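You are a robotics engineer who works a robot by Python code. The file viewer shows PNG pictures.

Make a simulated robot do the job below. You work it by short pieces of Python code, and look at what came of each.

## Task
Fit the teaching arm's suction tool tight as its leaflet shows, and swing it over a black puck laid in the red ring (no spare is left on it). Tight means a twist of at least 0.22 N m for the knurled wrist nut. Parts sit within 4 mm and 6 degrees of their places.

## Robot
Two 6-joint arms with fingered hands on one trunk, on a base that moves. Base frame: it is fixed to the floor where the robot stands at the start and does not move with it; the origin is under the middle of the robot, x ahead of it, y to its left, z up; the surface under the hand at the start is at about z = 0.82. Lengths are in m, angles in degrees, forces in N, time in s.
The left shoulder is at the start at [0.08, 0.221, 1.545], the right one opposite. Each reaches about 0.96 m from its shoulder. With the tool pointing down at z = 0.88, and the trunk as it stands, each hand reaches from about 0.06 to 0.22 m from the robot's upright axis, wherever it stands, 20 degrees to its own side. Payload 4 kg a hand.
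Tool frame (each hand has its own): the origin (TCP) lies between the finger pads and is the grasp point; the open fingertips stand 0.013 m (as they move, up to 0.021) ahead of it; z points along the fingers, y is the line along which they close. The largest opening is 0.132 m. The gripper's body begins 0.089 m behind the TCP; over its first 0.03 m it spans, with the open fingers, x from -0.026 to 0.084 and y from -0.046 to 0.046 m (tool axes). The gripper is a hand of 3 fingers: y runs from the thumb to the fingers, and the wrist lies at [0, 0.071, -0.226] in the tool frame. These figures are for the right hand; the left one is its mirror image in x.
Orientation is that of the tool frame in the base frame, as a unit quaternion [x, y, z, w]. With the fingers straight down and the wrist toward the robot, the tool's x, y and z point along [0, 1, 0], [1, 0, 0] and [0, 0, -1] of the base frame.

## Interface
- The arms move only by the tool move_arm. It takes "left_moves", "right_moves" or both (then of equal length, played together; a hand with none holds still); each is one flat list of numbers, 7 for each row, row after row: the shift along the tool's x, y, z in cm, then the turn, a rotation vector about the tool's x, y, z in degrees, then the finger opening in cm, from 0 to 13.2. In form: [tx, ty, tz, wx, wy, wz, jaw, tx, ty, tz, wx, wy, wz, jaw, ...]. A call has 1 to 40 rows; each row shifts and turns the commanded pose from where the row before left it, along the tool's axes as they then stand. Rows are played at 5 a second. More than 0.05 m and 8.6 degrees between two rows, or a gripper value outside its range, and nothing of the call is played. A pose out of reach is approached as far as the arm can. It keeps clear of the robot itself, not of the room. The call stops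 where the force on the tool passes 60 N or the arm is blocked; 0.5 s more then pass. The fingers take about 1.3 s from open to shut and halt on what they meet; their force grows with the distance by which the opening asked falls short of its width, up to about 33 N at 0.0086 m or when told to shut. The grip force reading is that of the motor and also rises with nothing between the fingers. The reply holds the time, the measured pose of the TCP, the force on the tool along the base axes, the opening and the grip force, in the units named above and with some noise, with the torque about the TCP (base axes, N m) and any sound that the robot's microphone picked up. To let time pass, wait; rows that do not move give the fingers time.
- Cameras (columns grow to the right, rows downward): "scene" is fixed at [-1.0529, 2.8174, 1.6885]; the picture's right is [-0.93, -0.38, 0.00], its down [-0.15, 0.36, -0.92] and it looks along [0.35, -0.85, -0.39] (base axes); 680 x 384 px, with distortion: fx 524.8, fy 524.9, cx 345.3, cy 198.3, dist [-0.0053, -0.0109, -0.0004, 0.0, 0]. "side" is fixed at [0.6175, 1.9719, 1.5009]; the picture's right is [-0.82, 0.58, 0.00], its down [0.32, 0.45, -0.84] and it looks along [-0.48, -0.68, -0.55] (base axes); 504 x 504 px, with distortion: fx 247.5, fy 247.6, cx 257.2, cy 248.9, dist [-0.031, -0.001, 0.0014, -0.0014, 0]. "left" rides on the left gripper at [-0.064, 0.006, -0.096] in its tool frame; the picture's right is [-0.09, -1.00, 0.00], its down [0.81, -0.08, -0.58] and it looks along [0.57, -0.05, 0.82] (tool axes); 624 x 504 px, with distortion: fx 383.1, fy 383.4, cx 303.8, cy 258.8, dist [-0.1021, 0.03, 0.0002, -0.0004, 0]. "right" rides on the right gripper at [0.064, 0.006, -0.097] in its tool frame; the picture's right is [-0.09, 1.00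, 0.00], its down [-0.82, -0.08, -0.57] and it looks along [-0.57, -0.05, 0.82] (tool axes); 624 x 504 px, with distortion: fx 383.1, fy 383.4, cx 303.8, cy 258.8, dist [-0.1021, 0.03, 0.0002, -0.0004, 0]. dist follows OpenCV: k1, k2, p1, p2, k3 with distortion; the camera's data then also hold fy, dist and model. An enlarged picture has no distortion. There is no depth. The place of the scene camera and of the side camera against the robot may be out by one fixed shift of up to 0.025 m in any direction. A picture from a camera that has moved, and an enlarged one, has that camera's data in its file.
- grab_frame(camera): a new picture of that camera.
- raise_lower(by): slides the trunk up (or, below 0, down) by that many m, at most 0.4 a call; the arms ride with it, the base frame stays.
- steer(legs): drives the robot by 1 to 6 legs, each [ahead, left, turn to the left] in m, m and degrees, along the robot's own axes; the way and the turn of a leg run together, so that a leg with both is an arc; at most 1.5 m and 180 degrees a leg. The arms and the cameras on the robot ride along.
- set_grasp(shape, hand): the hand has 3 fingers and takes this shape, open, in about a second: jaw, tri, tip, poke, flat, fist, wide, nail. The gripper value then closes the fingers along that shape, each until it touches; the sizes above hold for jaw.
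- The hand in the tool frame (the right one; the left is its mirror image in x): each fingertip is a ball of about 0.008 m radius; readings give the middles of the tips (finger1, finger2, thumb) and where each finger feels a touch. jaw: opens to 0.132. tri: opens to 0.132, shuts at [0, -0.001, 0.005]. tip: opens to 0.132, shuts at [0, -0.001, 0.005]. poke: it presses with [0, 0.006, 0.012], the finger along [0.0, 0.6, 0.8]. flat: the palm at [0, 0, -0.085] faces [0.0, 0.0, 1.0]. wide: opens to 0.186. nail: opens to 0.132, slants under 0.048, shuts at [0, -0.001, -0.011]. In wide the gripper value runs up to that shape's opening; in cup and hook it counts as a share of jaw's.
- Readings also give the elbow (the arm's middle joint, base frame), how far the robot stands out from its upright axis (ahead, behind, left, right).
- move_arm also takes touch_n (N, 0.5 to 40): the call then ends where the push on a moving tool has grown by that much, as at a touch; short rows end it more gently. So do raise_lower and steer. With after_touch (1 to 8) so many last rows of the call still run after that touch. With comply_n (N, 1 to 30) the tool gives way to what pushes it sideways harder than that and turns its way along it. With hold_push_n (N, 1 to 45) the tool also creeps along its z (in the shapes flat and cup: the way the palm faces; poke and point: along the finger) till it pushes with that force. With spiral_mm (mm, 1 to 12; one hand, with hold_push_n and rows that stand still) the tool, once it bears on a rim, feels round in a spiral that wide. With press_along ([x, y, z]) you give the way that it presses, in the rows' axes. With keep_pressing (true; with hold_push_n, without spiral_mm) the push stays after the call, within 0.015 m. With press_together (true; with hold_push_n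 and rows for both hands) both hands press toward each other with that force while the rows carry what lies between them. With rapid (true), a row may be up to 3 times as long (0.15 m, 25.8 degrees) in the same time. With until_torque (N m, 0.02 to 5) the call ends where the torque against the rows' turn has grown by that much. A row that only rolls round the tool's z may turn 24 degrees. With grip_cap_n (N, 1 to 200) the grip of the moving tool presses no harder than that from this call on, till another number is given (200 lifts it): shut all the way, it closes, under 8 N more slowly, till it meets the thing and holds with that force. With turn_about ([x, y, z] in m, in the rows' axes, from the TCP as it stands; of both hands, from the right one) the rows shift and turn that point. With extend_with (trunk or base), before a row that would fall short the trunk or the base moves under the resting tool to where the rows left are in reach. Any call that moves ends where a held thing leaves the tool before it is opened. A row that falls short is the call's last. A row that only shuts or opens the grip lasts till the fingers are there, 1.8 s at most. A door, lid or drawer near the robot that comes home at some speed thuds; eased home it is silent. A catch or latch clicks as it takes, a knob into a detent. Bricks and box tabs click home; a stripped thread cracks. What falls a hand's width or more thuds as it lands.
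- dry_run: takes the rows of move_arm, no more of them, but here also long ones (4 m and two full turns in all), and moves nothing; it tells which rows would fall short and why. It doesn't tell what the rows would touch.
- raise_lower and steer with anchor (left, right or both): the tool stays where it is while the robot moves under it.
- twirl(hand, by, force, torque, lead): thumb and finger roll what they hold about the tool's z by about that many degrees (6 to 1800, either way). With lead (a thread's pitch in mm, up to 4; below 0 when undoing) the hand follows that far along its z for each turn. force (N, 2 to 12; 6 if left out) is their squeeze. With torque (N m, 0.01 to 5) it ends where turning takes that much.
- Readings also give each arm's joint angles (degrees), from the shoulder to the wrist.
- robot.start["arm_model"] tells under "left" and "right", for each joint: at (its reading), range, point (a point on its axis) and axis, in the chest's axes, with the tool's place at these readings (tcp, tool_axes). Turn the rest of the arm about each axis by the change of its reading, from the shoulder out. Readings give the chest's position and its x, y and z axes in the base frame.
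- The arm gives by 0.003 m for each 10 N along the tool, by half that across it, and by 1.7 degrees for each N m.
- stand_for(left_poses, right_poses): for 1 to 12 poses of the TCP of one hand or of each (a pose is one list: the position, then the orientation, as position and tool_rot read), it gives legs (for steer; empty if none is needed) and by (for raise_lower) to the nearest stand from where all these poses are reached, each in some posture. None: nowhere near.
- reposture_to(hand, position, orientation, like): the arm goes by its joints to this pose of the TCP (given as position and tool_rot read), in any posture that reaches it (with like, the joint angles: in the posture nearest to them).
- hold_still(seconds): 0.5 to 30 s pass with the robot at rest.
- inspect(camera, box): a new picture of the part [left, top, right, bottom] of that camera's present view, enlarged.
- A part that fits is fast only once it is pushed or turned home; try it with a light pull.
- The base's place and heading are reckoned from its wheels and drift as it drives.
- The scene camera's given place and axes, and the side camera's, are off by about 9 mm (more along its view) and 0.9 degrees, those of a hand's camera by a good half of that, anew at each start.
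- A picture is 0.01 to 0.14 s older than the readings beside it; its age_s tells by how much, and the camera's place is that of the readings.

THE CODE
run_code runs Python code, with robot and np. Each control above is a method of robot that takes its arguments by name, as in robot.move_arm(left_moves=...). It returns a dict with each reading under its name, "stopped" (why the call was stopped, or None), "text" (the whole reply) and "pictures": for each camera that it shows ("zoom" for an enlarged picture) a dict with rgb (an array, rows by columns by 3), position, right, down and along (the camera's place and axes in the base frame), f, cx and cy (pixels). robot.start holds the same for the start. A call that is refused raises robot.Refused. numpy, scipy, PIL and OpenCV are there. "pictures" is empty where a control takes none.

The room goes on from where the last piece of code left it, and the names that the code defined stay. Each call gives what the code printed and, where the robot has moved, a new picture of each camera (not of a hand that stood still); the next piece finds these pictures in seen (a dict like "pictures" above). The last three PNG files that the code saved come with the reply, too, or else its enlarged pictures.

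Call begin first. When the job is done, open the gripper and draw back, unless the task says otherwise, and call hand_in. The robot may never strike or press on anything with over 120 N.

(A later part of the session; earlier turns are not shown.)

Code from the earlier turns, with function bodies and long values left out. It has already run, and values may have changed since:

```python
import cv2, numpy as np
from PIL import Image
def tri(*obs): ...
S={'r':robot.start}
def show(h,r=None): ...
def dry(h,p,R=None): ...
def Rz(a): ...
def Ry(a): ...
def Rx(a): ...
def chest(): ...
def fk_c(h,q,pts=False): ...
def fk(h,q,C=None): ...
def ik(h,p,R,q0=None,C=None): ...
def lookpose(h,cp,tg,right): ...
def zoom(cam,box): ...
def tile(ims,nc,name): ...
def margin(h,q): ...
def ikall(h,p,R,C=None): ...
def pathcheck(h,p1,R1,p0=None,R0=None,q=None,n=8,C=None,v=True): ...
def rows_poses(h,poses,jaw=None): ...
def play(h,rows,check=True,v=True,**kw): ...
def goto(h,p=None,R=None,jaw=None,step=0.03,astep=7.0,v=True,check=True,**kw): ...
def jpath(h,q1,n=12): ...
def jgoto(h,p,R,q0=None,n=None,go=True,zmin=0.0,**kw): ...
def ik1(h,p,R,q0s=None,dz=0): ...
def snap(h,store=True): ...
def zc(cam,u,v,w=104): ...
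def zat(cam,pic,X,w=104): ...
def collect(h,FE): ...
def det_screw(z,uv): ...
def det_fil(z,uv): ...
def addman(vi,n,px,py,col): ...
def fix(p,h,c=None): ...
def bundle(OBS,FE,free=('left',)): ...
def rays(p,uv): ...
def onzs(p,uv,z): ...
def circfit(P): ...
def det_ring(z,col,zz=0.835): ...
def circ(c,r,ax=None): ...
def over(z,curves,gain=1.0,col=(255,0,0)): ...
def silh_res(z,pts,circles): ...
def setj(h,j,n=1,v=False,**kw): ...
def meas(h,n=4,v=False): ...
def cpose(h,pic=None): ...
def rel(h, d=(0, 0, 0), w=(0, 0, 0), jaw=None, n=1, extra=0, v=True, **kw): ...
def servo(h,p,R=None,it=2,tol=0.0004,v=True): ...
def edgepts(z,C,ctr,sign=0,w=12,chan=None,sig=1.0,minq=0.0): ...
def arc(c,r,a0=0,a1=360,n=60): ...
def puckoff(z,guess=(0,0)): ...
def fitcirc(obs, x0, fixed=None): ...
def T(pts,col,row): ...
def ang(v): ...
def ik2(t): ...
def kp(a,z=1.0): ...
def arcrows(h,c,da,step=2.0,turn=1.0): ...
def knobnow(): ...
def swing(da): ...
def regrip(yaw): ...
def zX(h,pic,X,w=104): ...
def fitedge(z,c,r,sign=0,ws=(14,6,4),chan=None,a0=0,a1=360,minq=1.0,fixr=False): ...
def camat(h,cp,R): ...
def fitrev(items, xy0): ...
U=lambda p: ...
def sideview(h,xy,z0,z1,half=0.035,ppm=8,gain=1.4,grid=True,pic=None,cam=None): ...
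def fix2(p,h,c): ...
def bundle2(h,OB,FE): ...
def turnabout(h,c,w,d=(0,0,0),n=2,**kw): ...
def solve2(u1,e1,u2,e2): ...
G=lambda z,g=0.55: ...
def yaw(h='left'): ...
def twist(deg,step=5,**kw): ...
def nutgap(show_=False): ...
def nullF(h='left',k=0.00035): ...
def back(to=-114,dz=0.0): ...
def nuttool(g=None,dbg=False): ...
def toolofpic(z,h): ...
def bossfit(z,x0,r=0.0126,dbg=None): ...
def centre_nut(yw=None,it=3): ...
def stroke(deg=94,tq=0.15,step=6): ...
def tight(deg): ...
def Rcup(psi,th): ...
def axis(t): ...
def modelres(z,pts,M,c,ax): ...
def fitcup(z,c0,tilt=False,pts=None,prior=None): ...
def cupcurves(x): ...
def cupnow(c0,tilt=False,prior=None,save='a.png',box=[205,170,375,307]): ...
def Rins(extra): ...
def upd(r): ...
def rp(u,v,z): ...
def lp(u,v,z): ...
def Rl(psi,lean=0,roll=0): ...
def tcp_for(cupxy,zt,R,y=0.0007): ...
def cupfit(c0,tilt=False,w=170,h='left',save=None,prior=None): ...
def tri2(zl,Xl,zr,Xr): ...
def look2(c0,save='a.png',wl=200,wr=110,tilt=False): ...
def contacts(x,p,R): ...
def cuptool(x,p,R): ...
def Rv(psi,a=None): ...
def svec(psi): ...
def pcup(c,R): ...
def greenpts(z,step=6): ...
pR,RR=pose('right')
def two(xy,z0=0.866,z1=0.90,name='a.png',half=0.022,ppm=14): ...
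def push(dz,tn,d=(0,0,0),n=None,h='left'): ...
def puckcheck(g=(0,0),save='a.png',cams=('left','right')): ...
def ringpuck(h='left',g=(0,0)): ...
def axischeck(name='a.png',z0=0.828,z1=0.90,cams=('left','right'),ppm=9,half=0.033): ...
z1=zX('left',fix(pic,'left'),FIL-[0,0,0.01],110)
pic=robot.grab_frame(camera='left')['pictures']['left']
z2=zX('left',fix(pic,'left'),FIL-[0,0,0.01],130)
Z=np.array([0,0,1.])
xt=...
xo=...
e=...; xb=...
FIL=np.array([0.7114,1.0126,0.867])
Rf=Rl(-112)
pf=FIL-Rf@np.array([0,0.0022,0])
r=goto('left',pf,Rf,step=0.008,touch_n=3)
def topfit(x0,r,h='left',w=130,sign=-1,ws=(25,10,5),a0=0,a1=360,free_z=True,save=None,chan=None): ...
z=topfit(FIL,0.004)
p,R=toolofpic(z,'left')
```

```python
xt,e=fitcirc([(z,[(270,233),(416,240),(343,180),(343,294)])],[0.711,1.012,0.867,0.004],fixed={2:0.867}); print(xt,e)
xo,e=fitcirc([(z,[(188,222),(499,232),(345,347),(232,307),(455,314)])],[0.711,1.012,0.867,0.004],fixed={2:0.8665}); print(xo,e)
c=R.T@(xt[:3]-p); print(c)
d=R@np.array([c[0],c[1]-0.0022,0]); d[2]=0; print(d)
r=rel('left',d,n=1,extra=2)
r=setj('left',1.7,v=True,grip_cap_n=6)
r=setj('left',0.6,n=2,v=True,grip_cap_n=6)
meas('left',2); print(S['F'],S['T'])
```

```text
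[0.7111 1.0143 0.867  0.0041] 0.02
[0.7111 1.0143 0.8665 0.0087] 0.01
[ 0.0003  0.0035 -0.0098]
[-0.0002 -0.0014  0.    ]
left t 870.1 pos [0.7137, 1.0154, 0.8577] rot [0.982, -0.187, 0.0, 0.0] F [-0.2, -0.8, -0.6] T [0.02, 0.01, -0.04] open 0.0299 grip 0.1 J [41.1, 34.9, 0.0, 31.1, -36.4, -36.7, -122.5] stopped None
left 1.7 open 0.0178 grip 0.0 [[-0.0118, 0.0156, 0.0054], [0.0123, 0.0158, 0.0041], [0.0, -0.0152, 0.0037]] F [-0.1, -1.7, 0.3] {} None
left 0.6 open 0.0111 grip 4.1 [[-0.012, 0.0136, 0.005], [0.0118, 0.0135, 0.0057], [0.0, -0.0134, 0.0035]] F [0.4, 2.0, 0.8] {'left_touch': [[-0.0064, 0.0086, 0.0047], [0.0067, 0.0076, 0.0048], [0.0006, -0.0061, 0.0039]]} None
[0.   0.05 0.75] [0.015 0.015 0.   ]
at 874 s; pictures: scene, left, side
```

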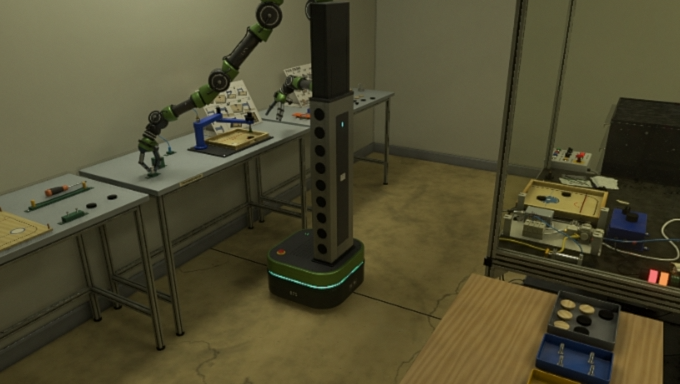

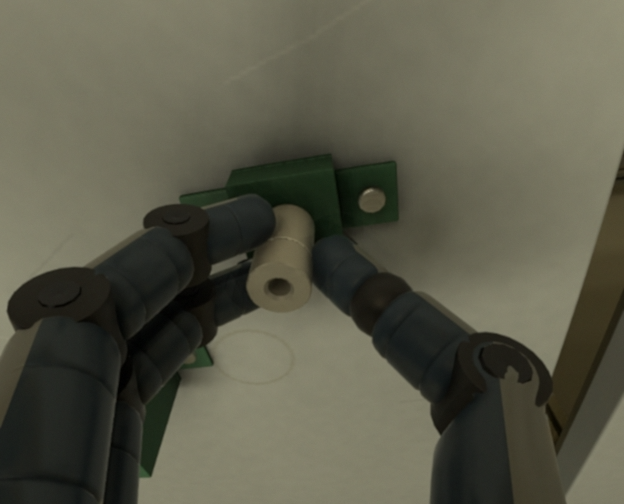

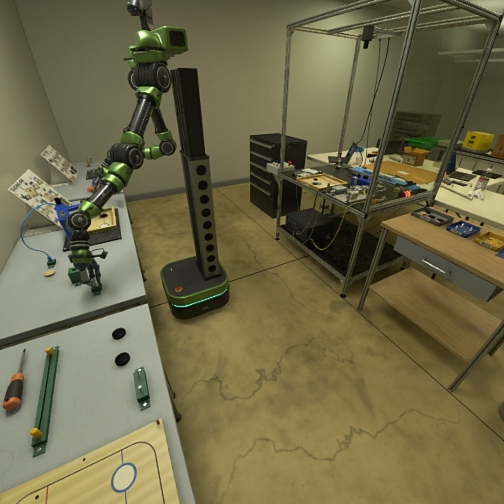

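```python
r=setj('left',0.1,n=2,v=True,grip_cap_n=15)
r=rel('left',(0,0,0.008),n=4,extra=1,touch_n=6); assert not r['stopped']
r=rel('left',(0,0,0.03),n=4,extra=1,touch_n=6); print(r['left_touch'],r['left_fingertips'])
z=topfit(FIL+[0,0,0.028],0.004,w=190); Image.fromarray(over(z,[],1.3)).save('a.png')
```

```text
left 0.1 open 0.0112 grip 10.1 [[-0.0118, 0.0125, 0.0051], [0.0122, 0.0113, 0.0044], [-0.0006, -0.0124, 0.0024]] F [-0.1, 0.4, 0.5] {'left_touch': [[-0.0069, 0.0098, 0.0049], [0.0074, 0.0082, 0.004], [0.0003, -0.0061, 0.003]]} None
left t 875.5 pos [0.7125, 1.0155, 0.8646] rot [0.982, -0.187, 0.0, 0.001] F [0.3, 0.6, 0.1] T [0.01, 0.0, 0.01] open 0.0114 grip 10.4 J [41.0, 33.3, 0.0, 35.1, -34.5, -38.8, -124.8] stopped None
left t 877.2 pos [0.7118, 1.0147, 0.8964] rot [0.982, -0.187, 0.0, 0.0] F [-0.1, 0.4, 1.3] T [-0.01, 0.0, 0.01] open 0.011 grip 10.6 J [41.1, 29.2, 0.0, 47.9, -29.4, -46.1, -131.6] stopped None
[[-0.0066, 0.0089, 0.0053], [0.0065, 0.0085, 0.0038], [0.0001, -0.0051, 0.0033]] [[-0.0118, 0.0125, 0.0051], [0.0122, 0.0113, 0.0044], [0.0001, -0.0114, 0.0029]]
at 877 s; pictures: scene, left, side, a.png
```

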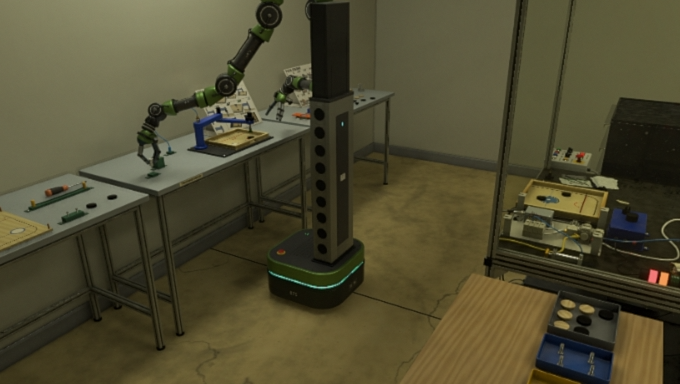

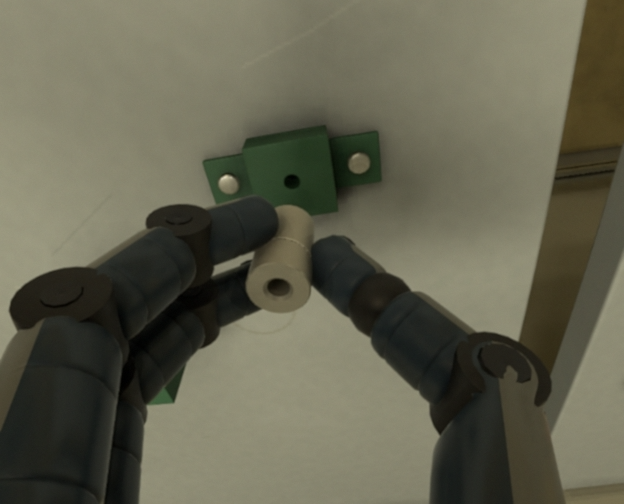

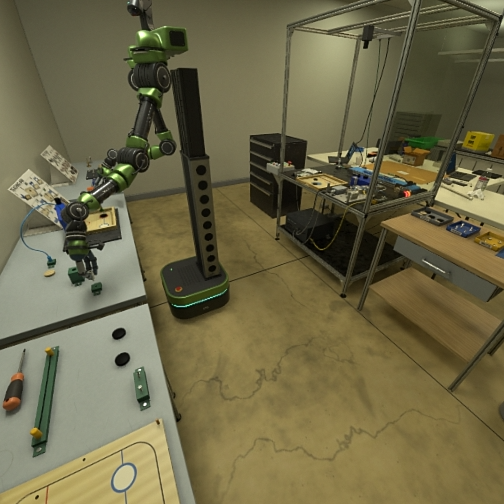

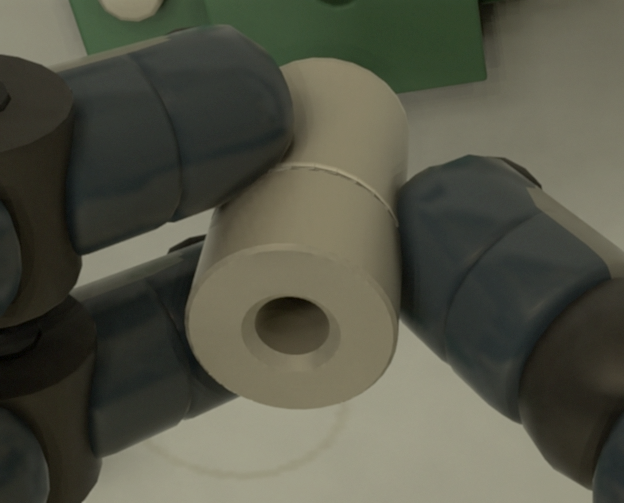

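```python
r=goto('left',np.array([0.69,0.995,0.96]),Rl(-110),step=0.02,v=False); assert not r['stopped']
r=goto('left',np.array([0.60,0.85,1.03]),Rl(-110),step=0.02,v=False); assert not r['stopped']
r=goto('left',np.array([0.57,0.55,1.055]),Rl(-128),step=0.02,v=False); assert not r['stopped']
pR=np.array([0.561,0.166,0.985]); print(ik('right',pR,RR))
r=goto('right',pR,RR,step=0.02); 
WN=np.array([0.6003,0.3200,0.991]); Rn_=Rl(-145)
pn=WN-Rn_@np.array([0,0.0028,0])
r=goto('left',np.r_[pn[:2],1.045],Rn_,step=0.02); assert not r['stopped']
sl,sr=two(WN,0.975,1.04,half=0.028,ppm=11)
```

```text
(array([  14.2,  -17.1,    0. ,  114.2,   18.8,  -52.3, -163.7]), 0.0)
right t 886.5 pos [0.5608, 0.1663, 0.9861] rot [-0.476, 0.841, 0.127, 0.223] F [1.0, 0.4, -0.2] T [-0.01, 0.0, 0.01] open 0.1321 grip 0.0 J [14.6, -17.5, 0.0, 115.0, 19.2, -52.7, -164.3] stopped None
left t 890.1 pos [0.6028, 0.3231, 1.0425] rot [0.887, -0.461, 0.0, -0.001] F [1.1, 0.2, 0.4] T [-0.01, 0.03, 0.02] open 0.0105 grip 10.7 J [-43.5, 15.0, 0.0, 94.2, -40.9, -101.3, -106.3] stopped None
at 890 s; pictures: scene, right, left, side, a.png
```

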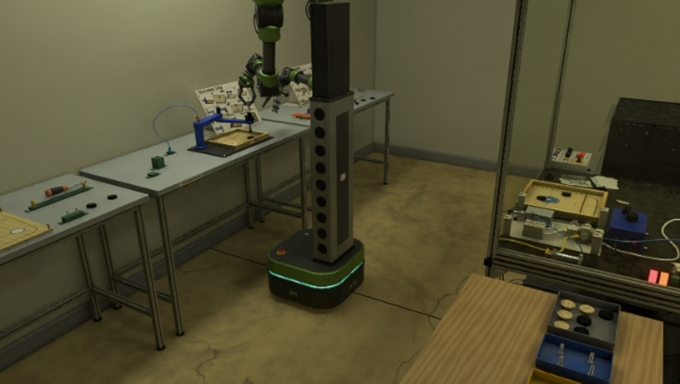

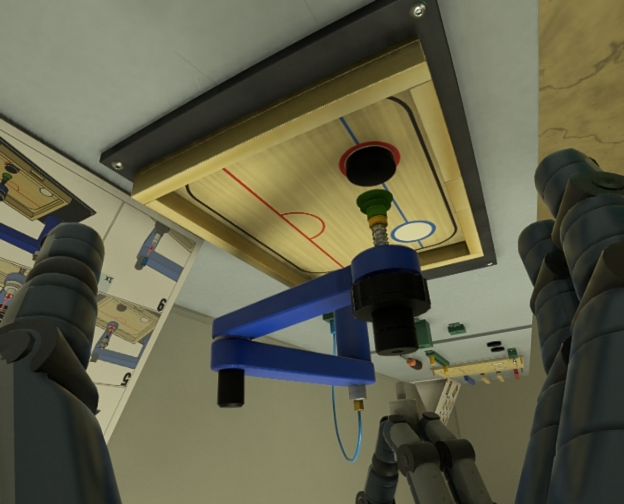

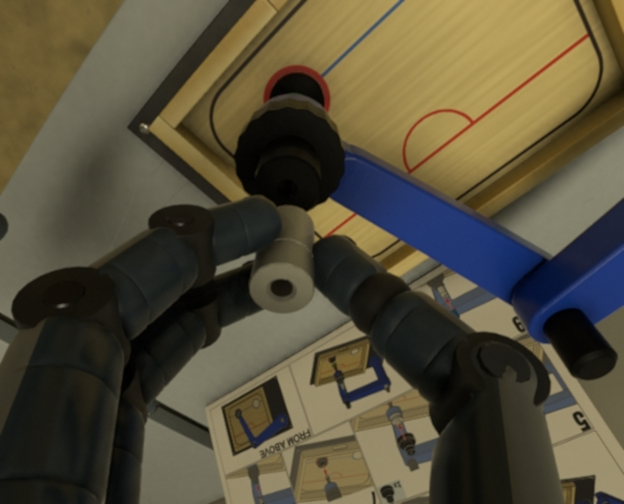

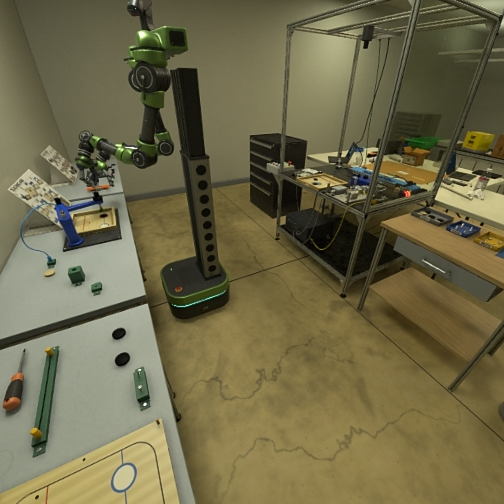

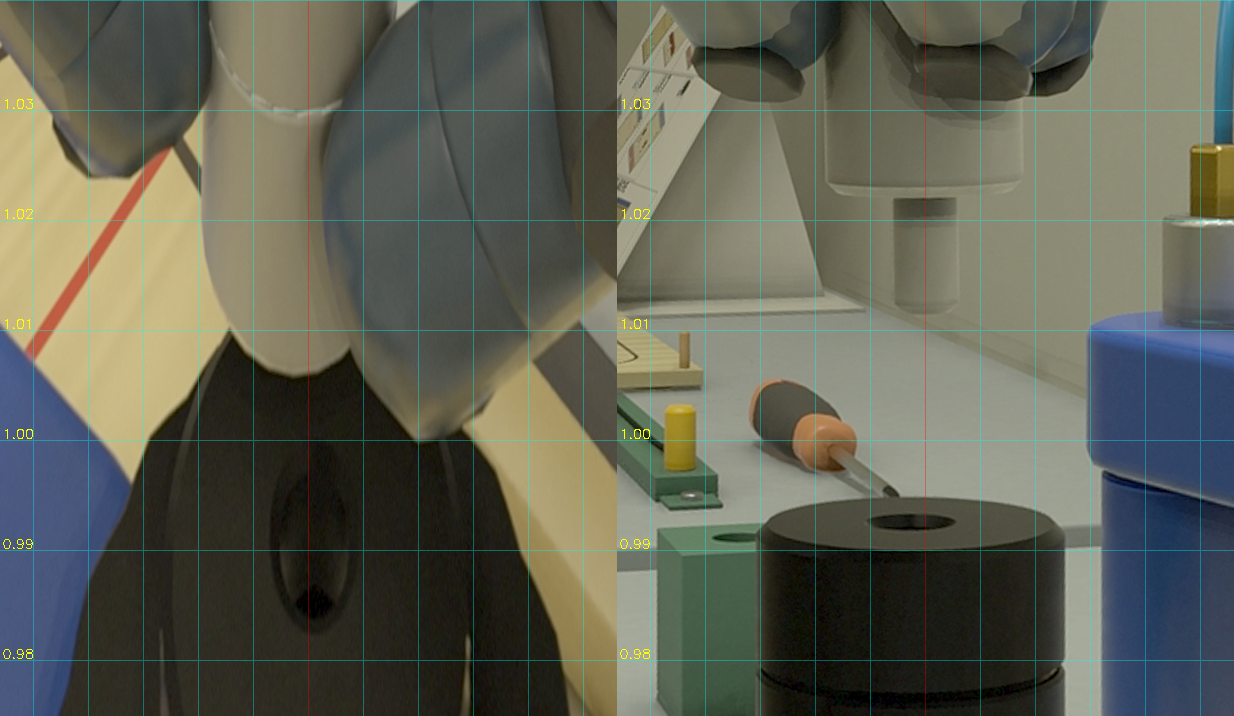

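```python
d=solve2(sl['u'],-1.5,sr['u'],1.4); print(d,sl['u'],sr['u'])
r=rel('left',d+[0,0,-0.016],n=4,extra=2,touch_n=3)
sl,sr=two(WN,0.978,1.02,half=0.02,ppm=15)
pic=robot.grab_frame(camera='left')['pictures']['left']
z=zX('left',fix(pic,'left'),WN+[0,0,0.02],170); Image.fromarray(over(z,[],2.2)).save('b.png')
```

```text
[-0.0016 -0.0003  0.    ] [-0.8219 -0.5696  0.    ] [ 0.9303 -0.3668  0.    ]
left t 891.4 pos [0.5988, 0.3219, 1.0269] rot [0.887, -0.461, 0.0, -0.001] F [1.1, -0.5, -0.4] T [-0.01, 0.01, 0.01] open 0.0105 grip 10.8 J [-43.8, 14.2, 0.0, 92.7, -40.6, -99.7, -104.6] stopped None
at 891 s; pictures: scene, left, side, a.png, b.png
```

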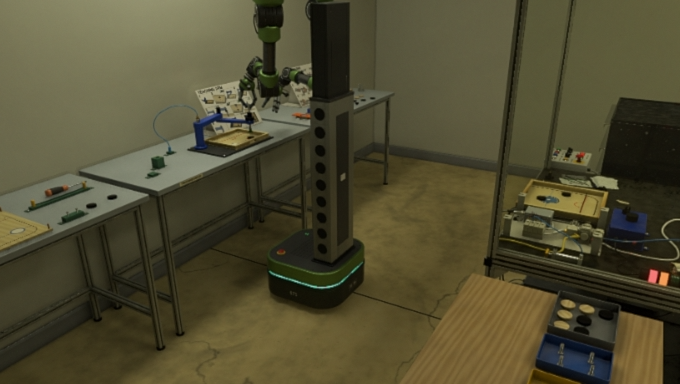

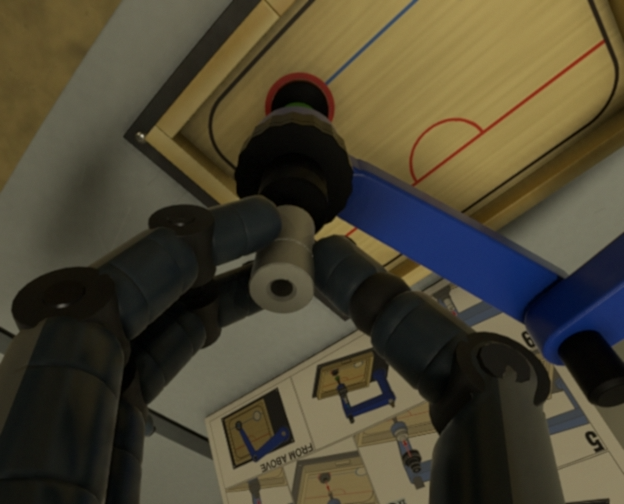

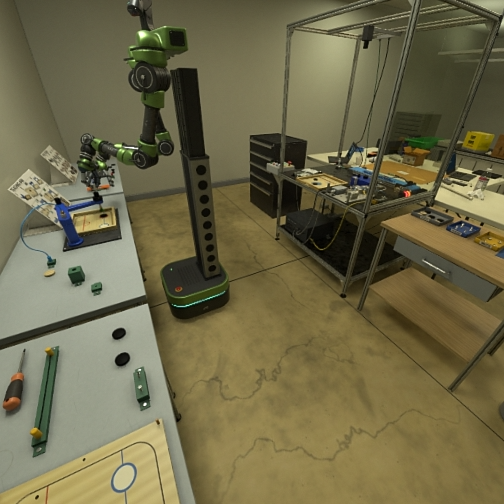

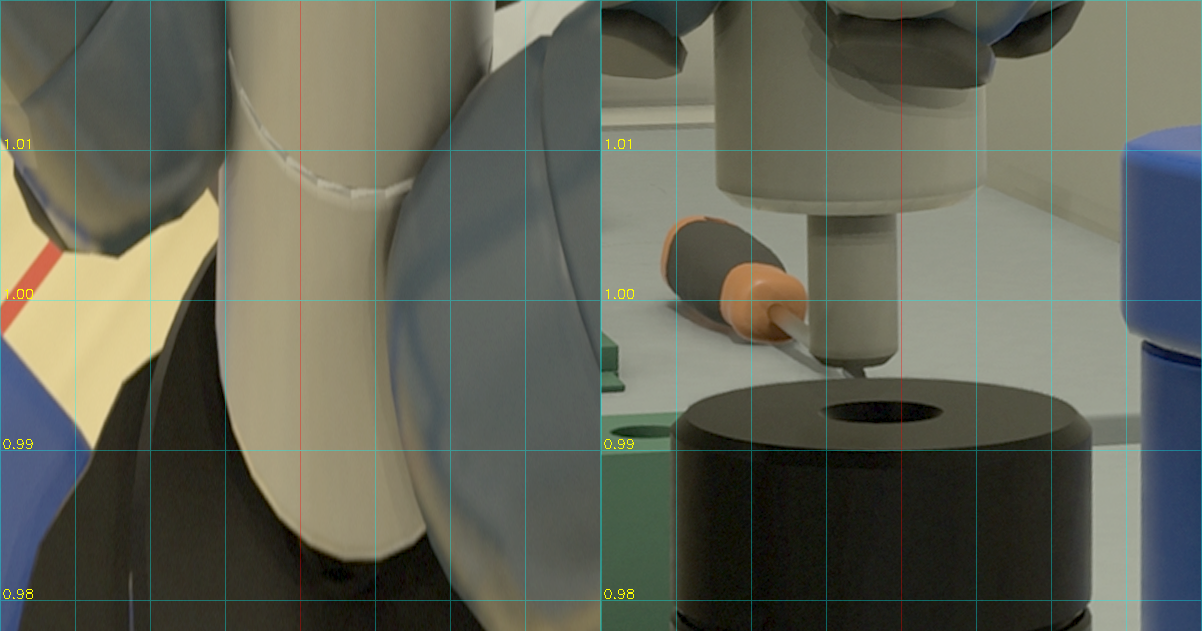

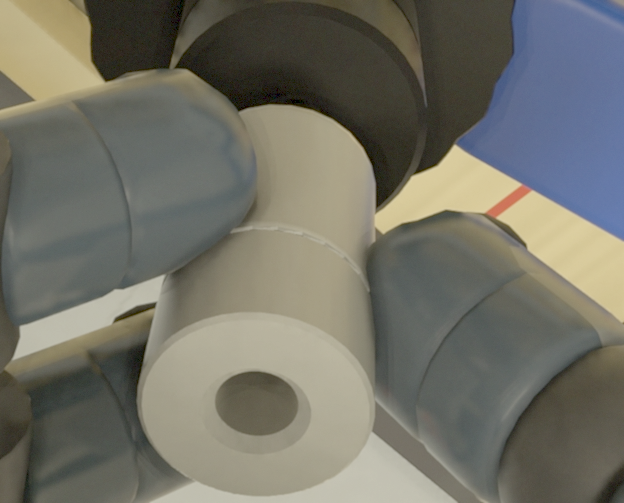

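```python
d=solve2(sl['u'],0.5,sr['u'],-2.0); print(d)
r=rel('left',d+[0,0,-0.001],n=2,extra=2,touch_n=3)
sl,sr=two(WN,0.978,1.02,half=0.02,ppm=15)
pic=robot.grab_frame(camera='left')['pictures']['left']
z=zX('left',fix(pic,'left'),WN+[0,0,0.02],170); Image.fromarray(over(z,[],2.2)).save('b.png')
```

```text
[ 0.0016 -0.0013  0.    ]
left t 892.4 pos [0.601, 0.3198, 1.027] rot [0.887, -0.461, 0.0, -0.001] F [-0.4, 0.1, 0.2] T [0.02, 0.0, -0.03] open 0.0105 grip 10.0 J [-43.8, 14.6, 0.0, 92.0, -40.6, -99.5, -104.4] stopped None
at 892 s; pictures: scene, side, a.png, b.png
```

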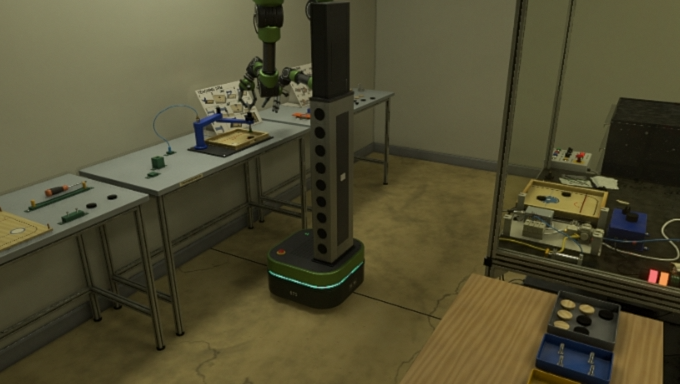

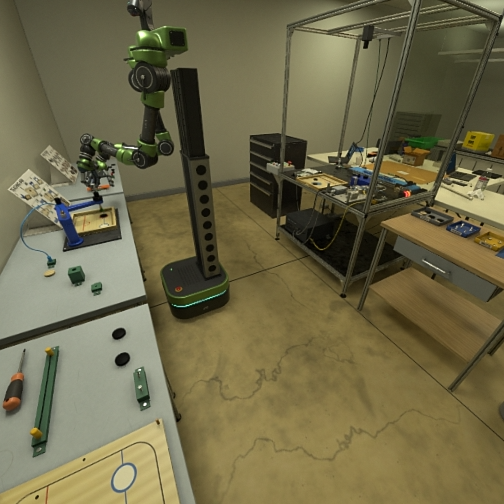

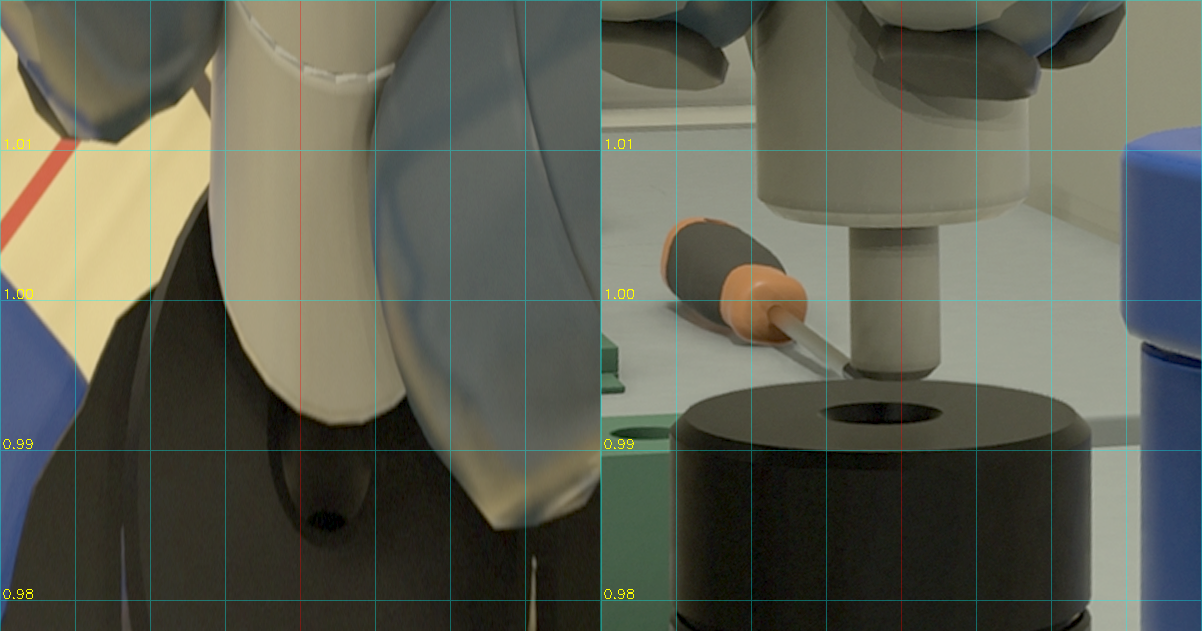

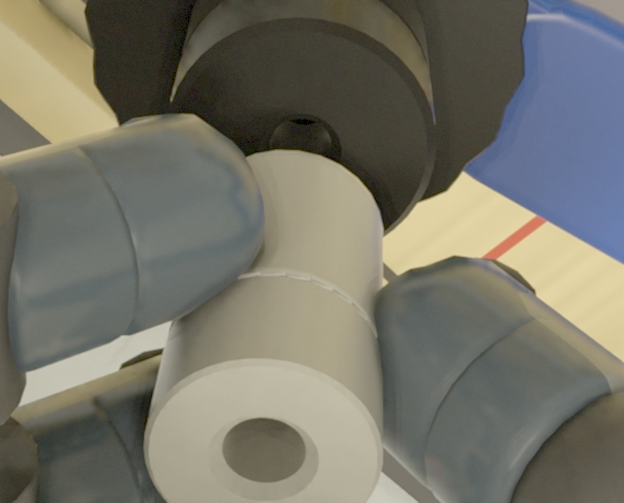

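```python
d=solve2(sl['u'],0.6,sr['u'],0.8); print(d)
r=rel('left',d,n=2,extra=2,touch_n=3)
sl,sr=two(WN,0.978,1.02,half=0.02,ppm=15)
```

```text
[-0.0003  0.0014  0.    ]
left t 893.4 pos [0.6018, 0.3212, 1.0258] rot [0.887, -0.461, 0.0, -0.001] F [-0.4, 0.3, -1.1] T [0.02, -0.03, -0.01] open 0.0107 grip 10.0 J [-43.6, 14.4, 0.0, 92.2, -40.6, -99.4, -104.5] stopped None
at 893 s; pictures: scene, side, a.png
```

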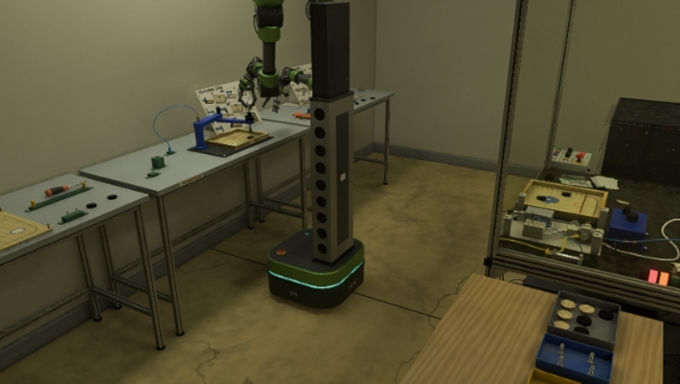

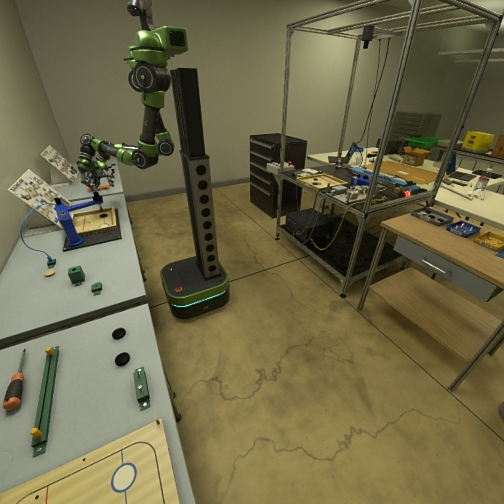

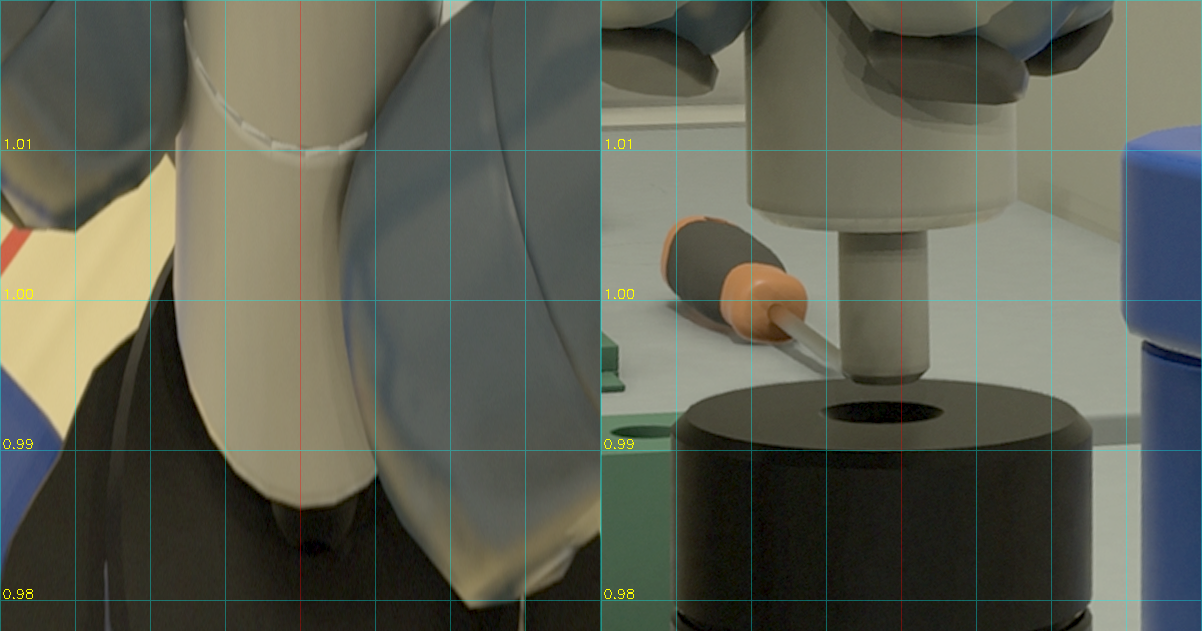

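```python
meas('left',3); F0=S['F'].copy(); T0=S['T'].copy(); p00,_=cpose('left'); print(F0,p00)
d=solve2(sl['u'],-0.6,sr['u'],0.2); print(d)
r=push(-0.006,4,d=d)
sl,sr=two(WN,0.978,1.02,half=0.02,ppm=15)
```

```text
[0.1667 0.     0.3   ] [0.6012 0.3215 1.026 ]
[-0.0004 -0.0005  0.    ]
free [] dp mm [-0.4 -0.7 -6.1] dF [-0.3 -0.1 -0.5] dT [-0.012 -0.022  0.005] grip 10.4 0.0108
at 898 s; pictures: scene, left, side, a.png
```

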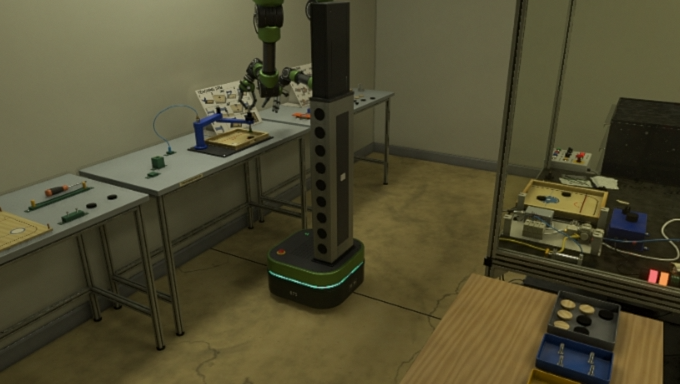

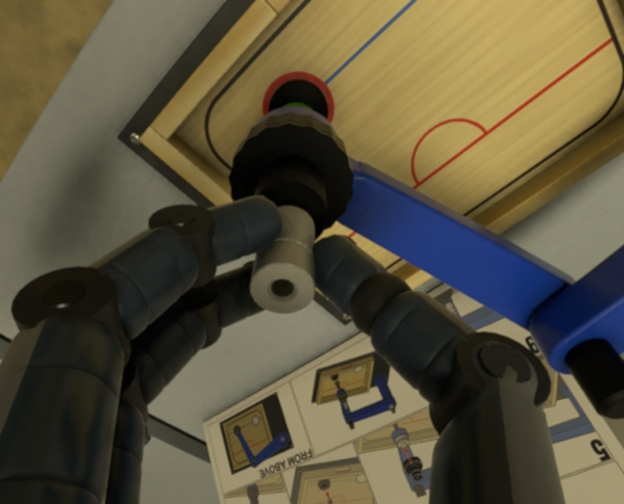

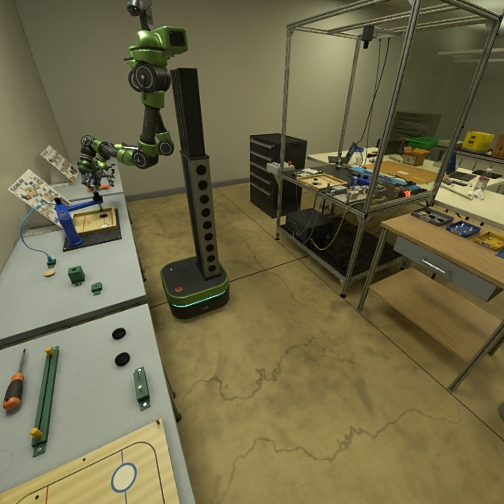

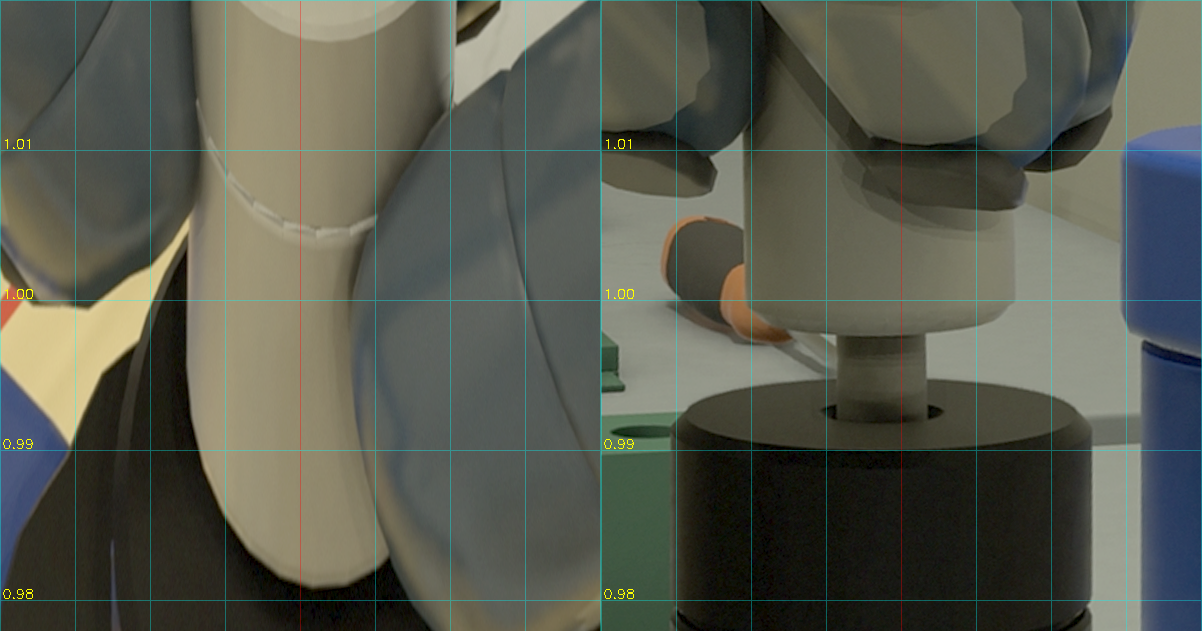

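```python
r=push(-0.0075,7)
sl,sr=two(WN,0.978,1.02,half=0.02,ppm=15)
```

```text
free [] dp mm [ -0.7  -1.5 -12.8] dF [0.5 0.6 1.2] dT [ 0.013 -0.007  0.01 ] grip 10.5 0.0111
at 900 s; pictures: scene, left, side, a.png
```

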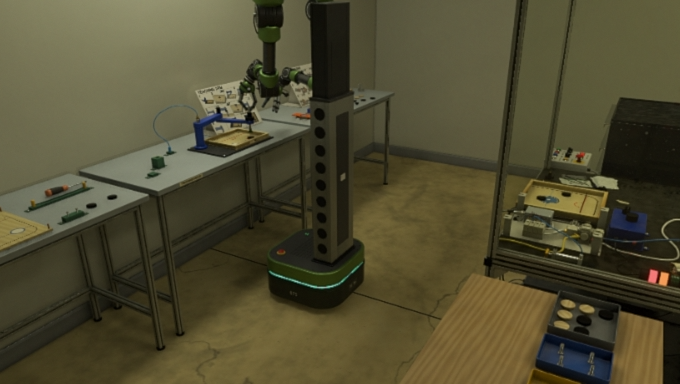

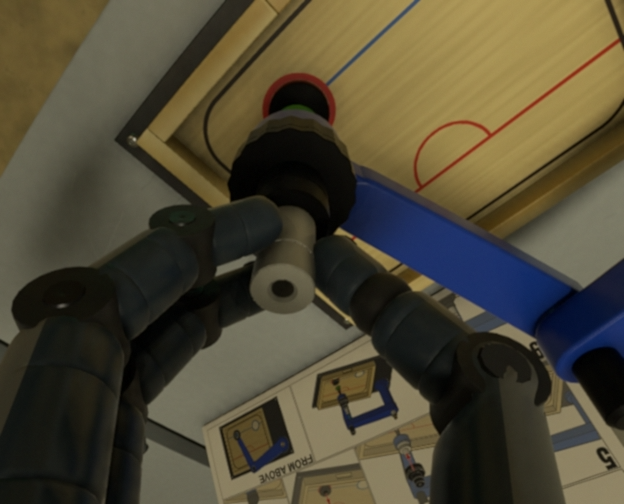

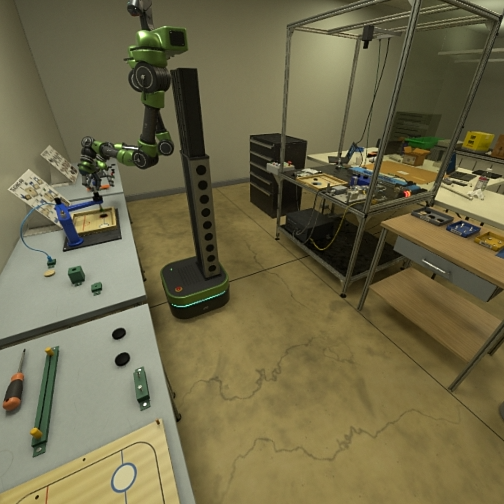

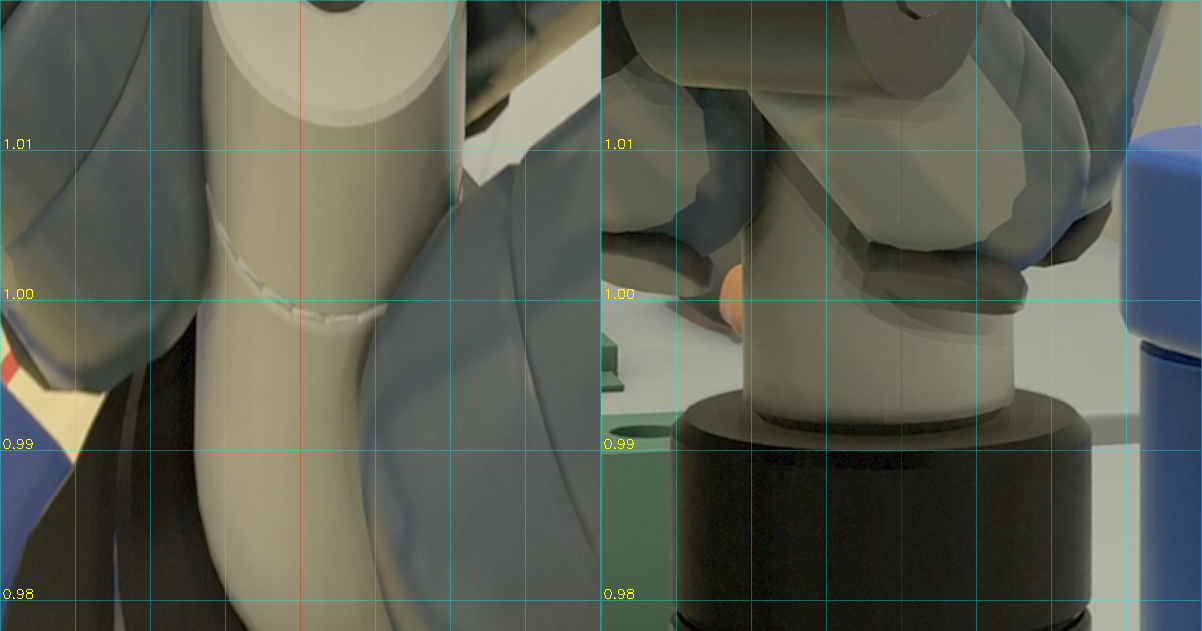

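```python
HEARD=[]
_upd0=upd
def upd(r):
    for l in r.get('text','').split('\n'):
        if l.startswith('heard'): HEARD.append((r.get('clock'),l)); print('>>',r.get('clock'),l)
    return _upd0(r)
r=push(-0.003,6,n=4)
sl,sr=two(WN,0.978,1.02,half=0.02,ppm=15)
```

```text
>> 901.5 heard: snap
free ['heard: snap'] dp mm [  0.8   0.  -13.9] dF [0.1 2.  6. ] dT [ 0.003  0.033 -0.01 ] grip 15.2 0.0109
at 903 s; pictures: scene, side, a.png
```

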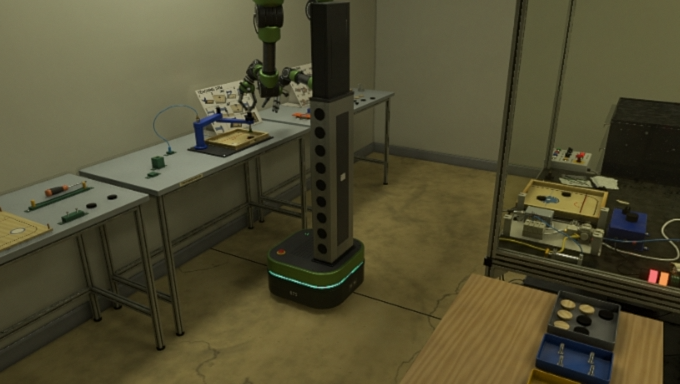

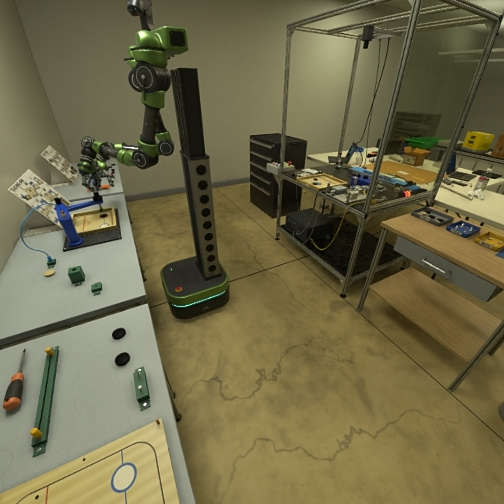

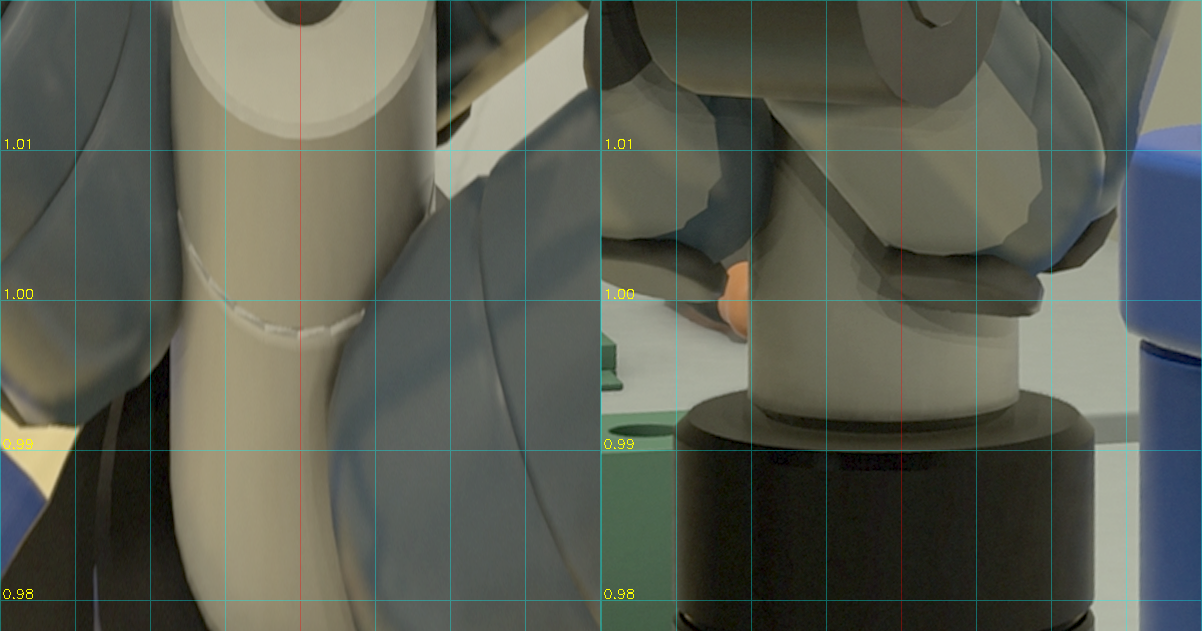

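```python
r=push(0.0016,8,n=2)
for k in range(3):
    if (S['F']-F0)[2]<-1.8: break
    r=push(0.0009,3,n=2)
sl,sr=two(WN,0.978,1.02,half=0.02,ppm=15)
```

```text
free [] dp mm [  0.8  -0.  -13.8] dF [0.2 1.5 3.8] dT [0.018 0.013 0.   ] grip 14.8 0.0107
free [] dp mm [  0.8  -0.1 -13.7] dF [1.2 1.2 1.6] dT [ 0.038 -0.012  0.   ] grip 14.9 0.0107
free [] dp mm [  0.4   0.2 -13.6] dF [ 2.7 -0.2  2. ] dT [ 0.013  0.013 -0.015] grip 14.8 0.0107
free [] dp mm [  0.5  -0.8 -13.9] dF [ 1.3  1.2 -0.1] dT [ 0.028  0.013 -0.025] grip 10.2 0.0106
at 910 s; pictures: scene, side, a.png
```

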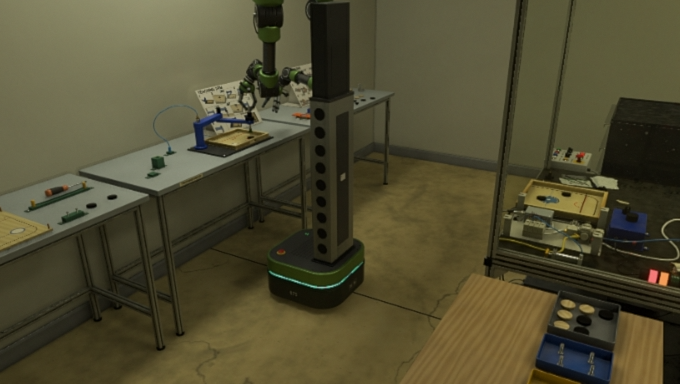

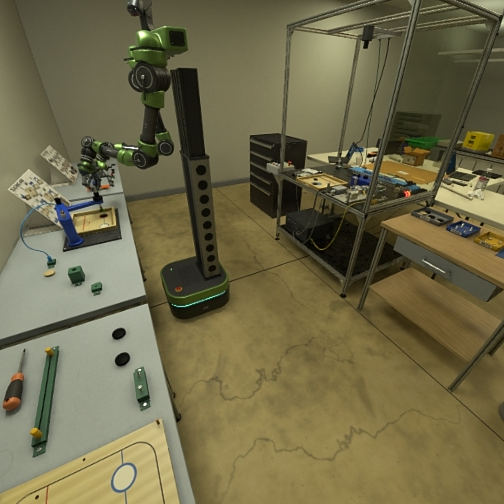

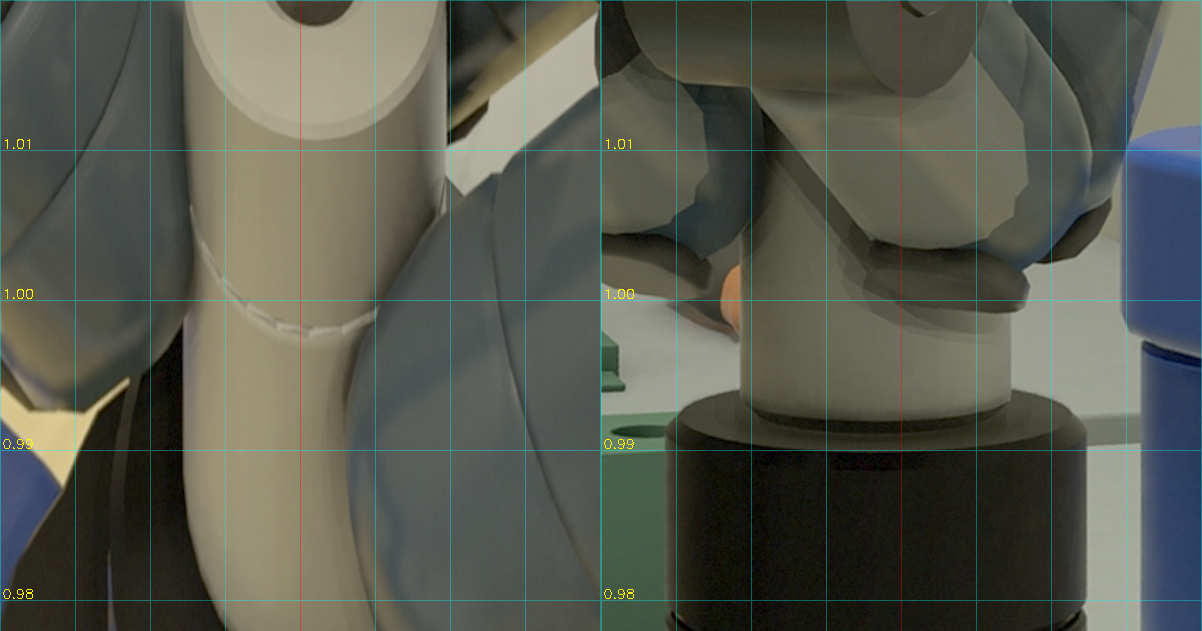

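```python
for k in range(3):
    r=push(0.0014,3.5,n=2)
    if (S['F']-F0)[2]<-1.8: break
sl,sr=two(WN,0.978,1.02,half=0.02,ppm=15)
```

```text
stop [] dp mm [  0.3  -0.9 -13.8] dF [ 0.9  0.6 -2.3] dT [-0.012  0.028 -0.005] grip 15.1 0.0106
at 913 s; pictures: scene, side, a.png
```

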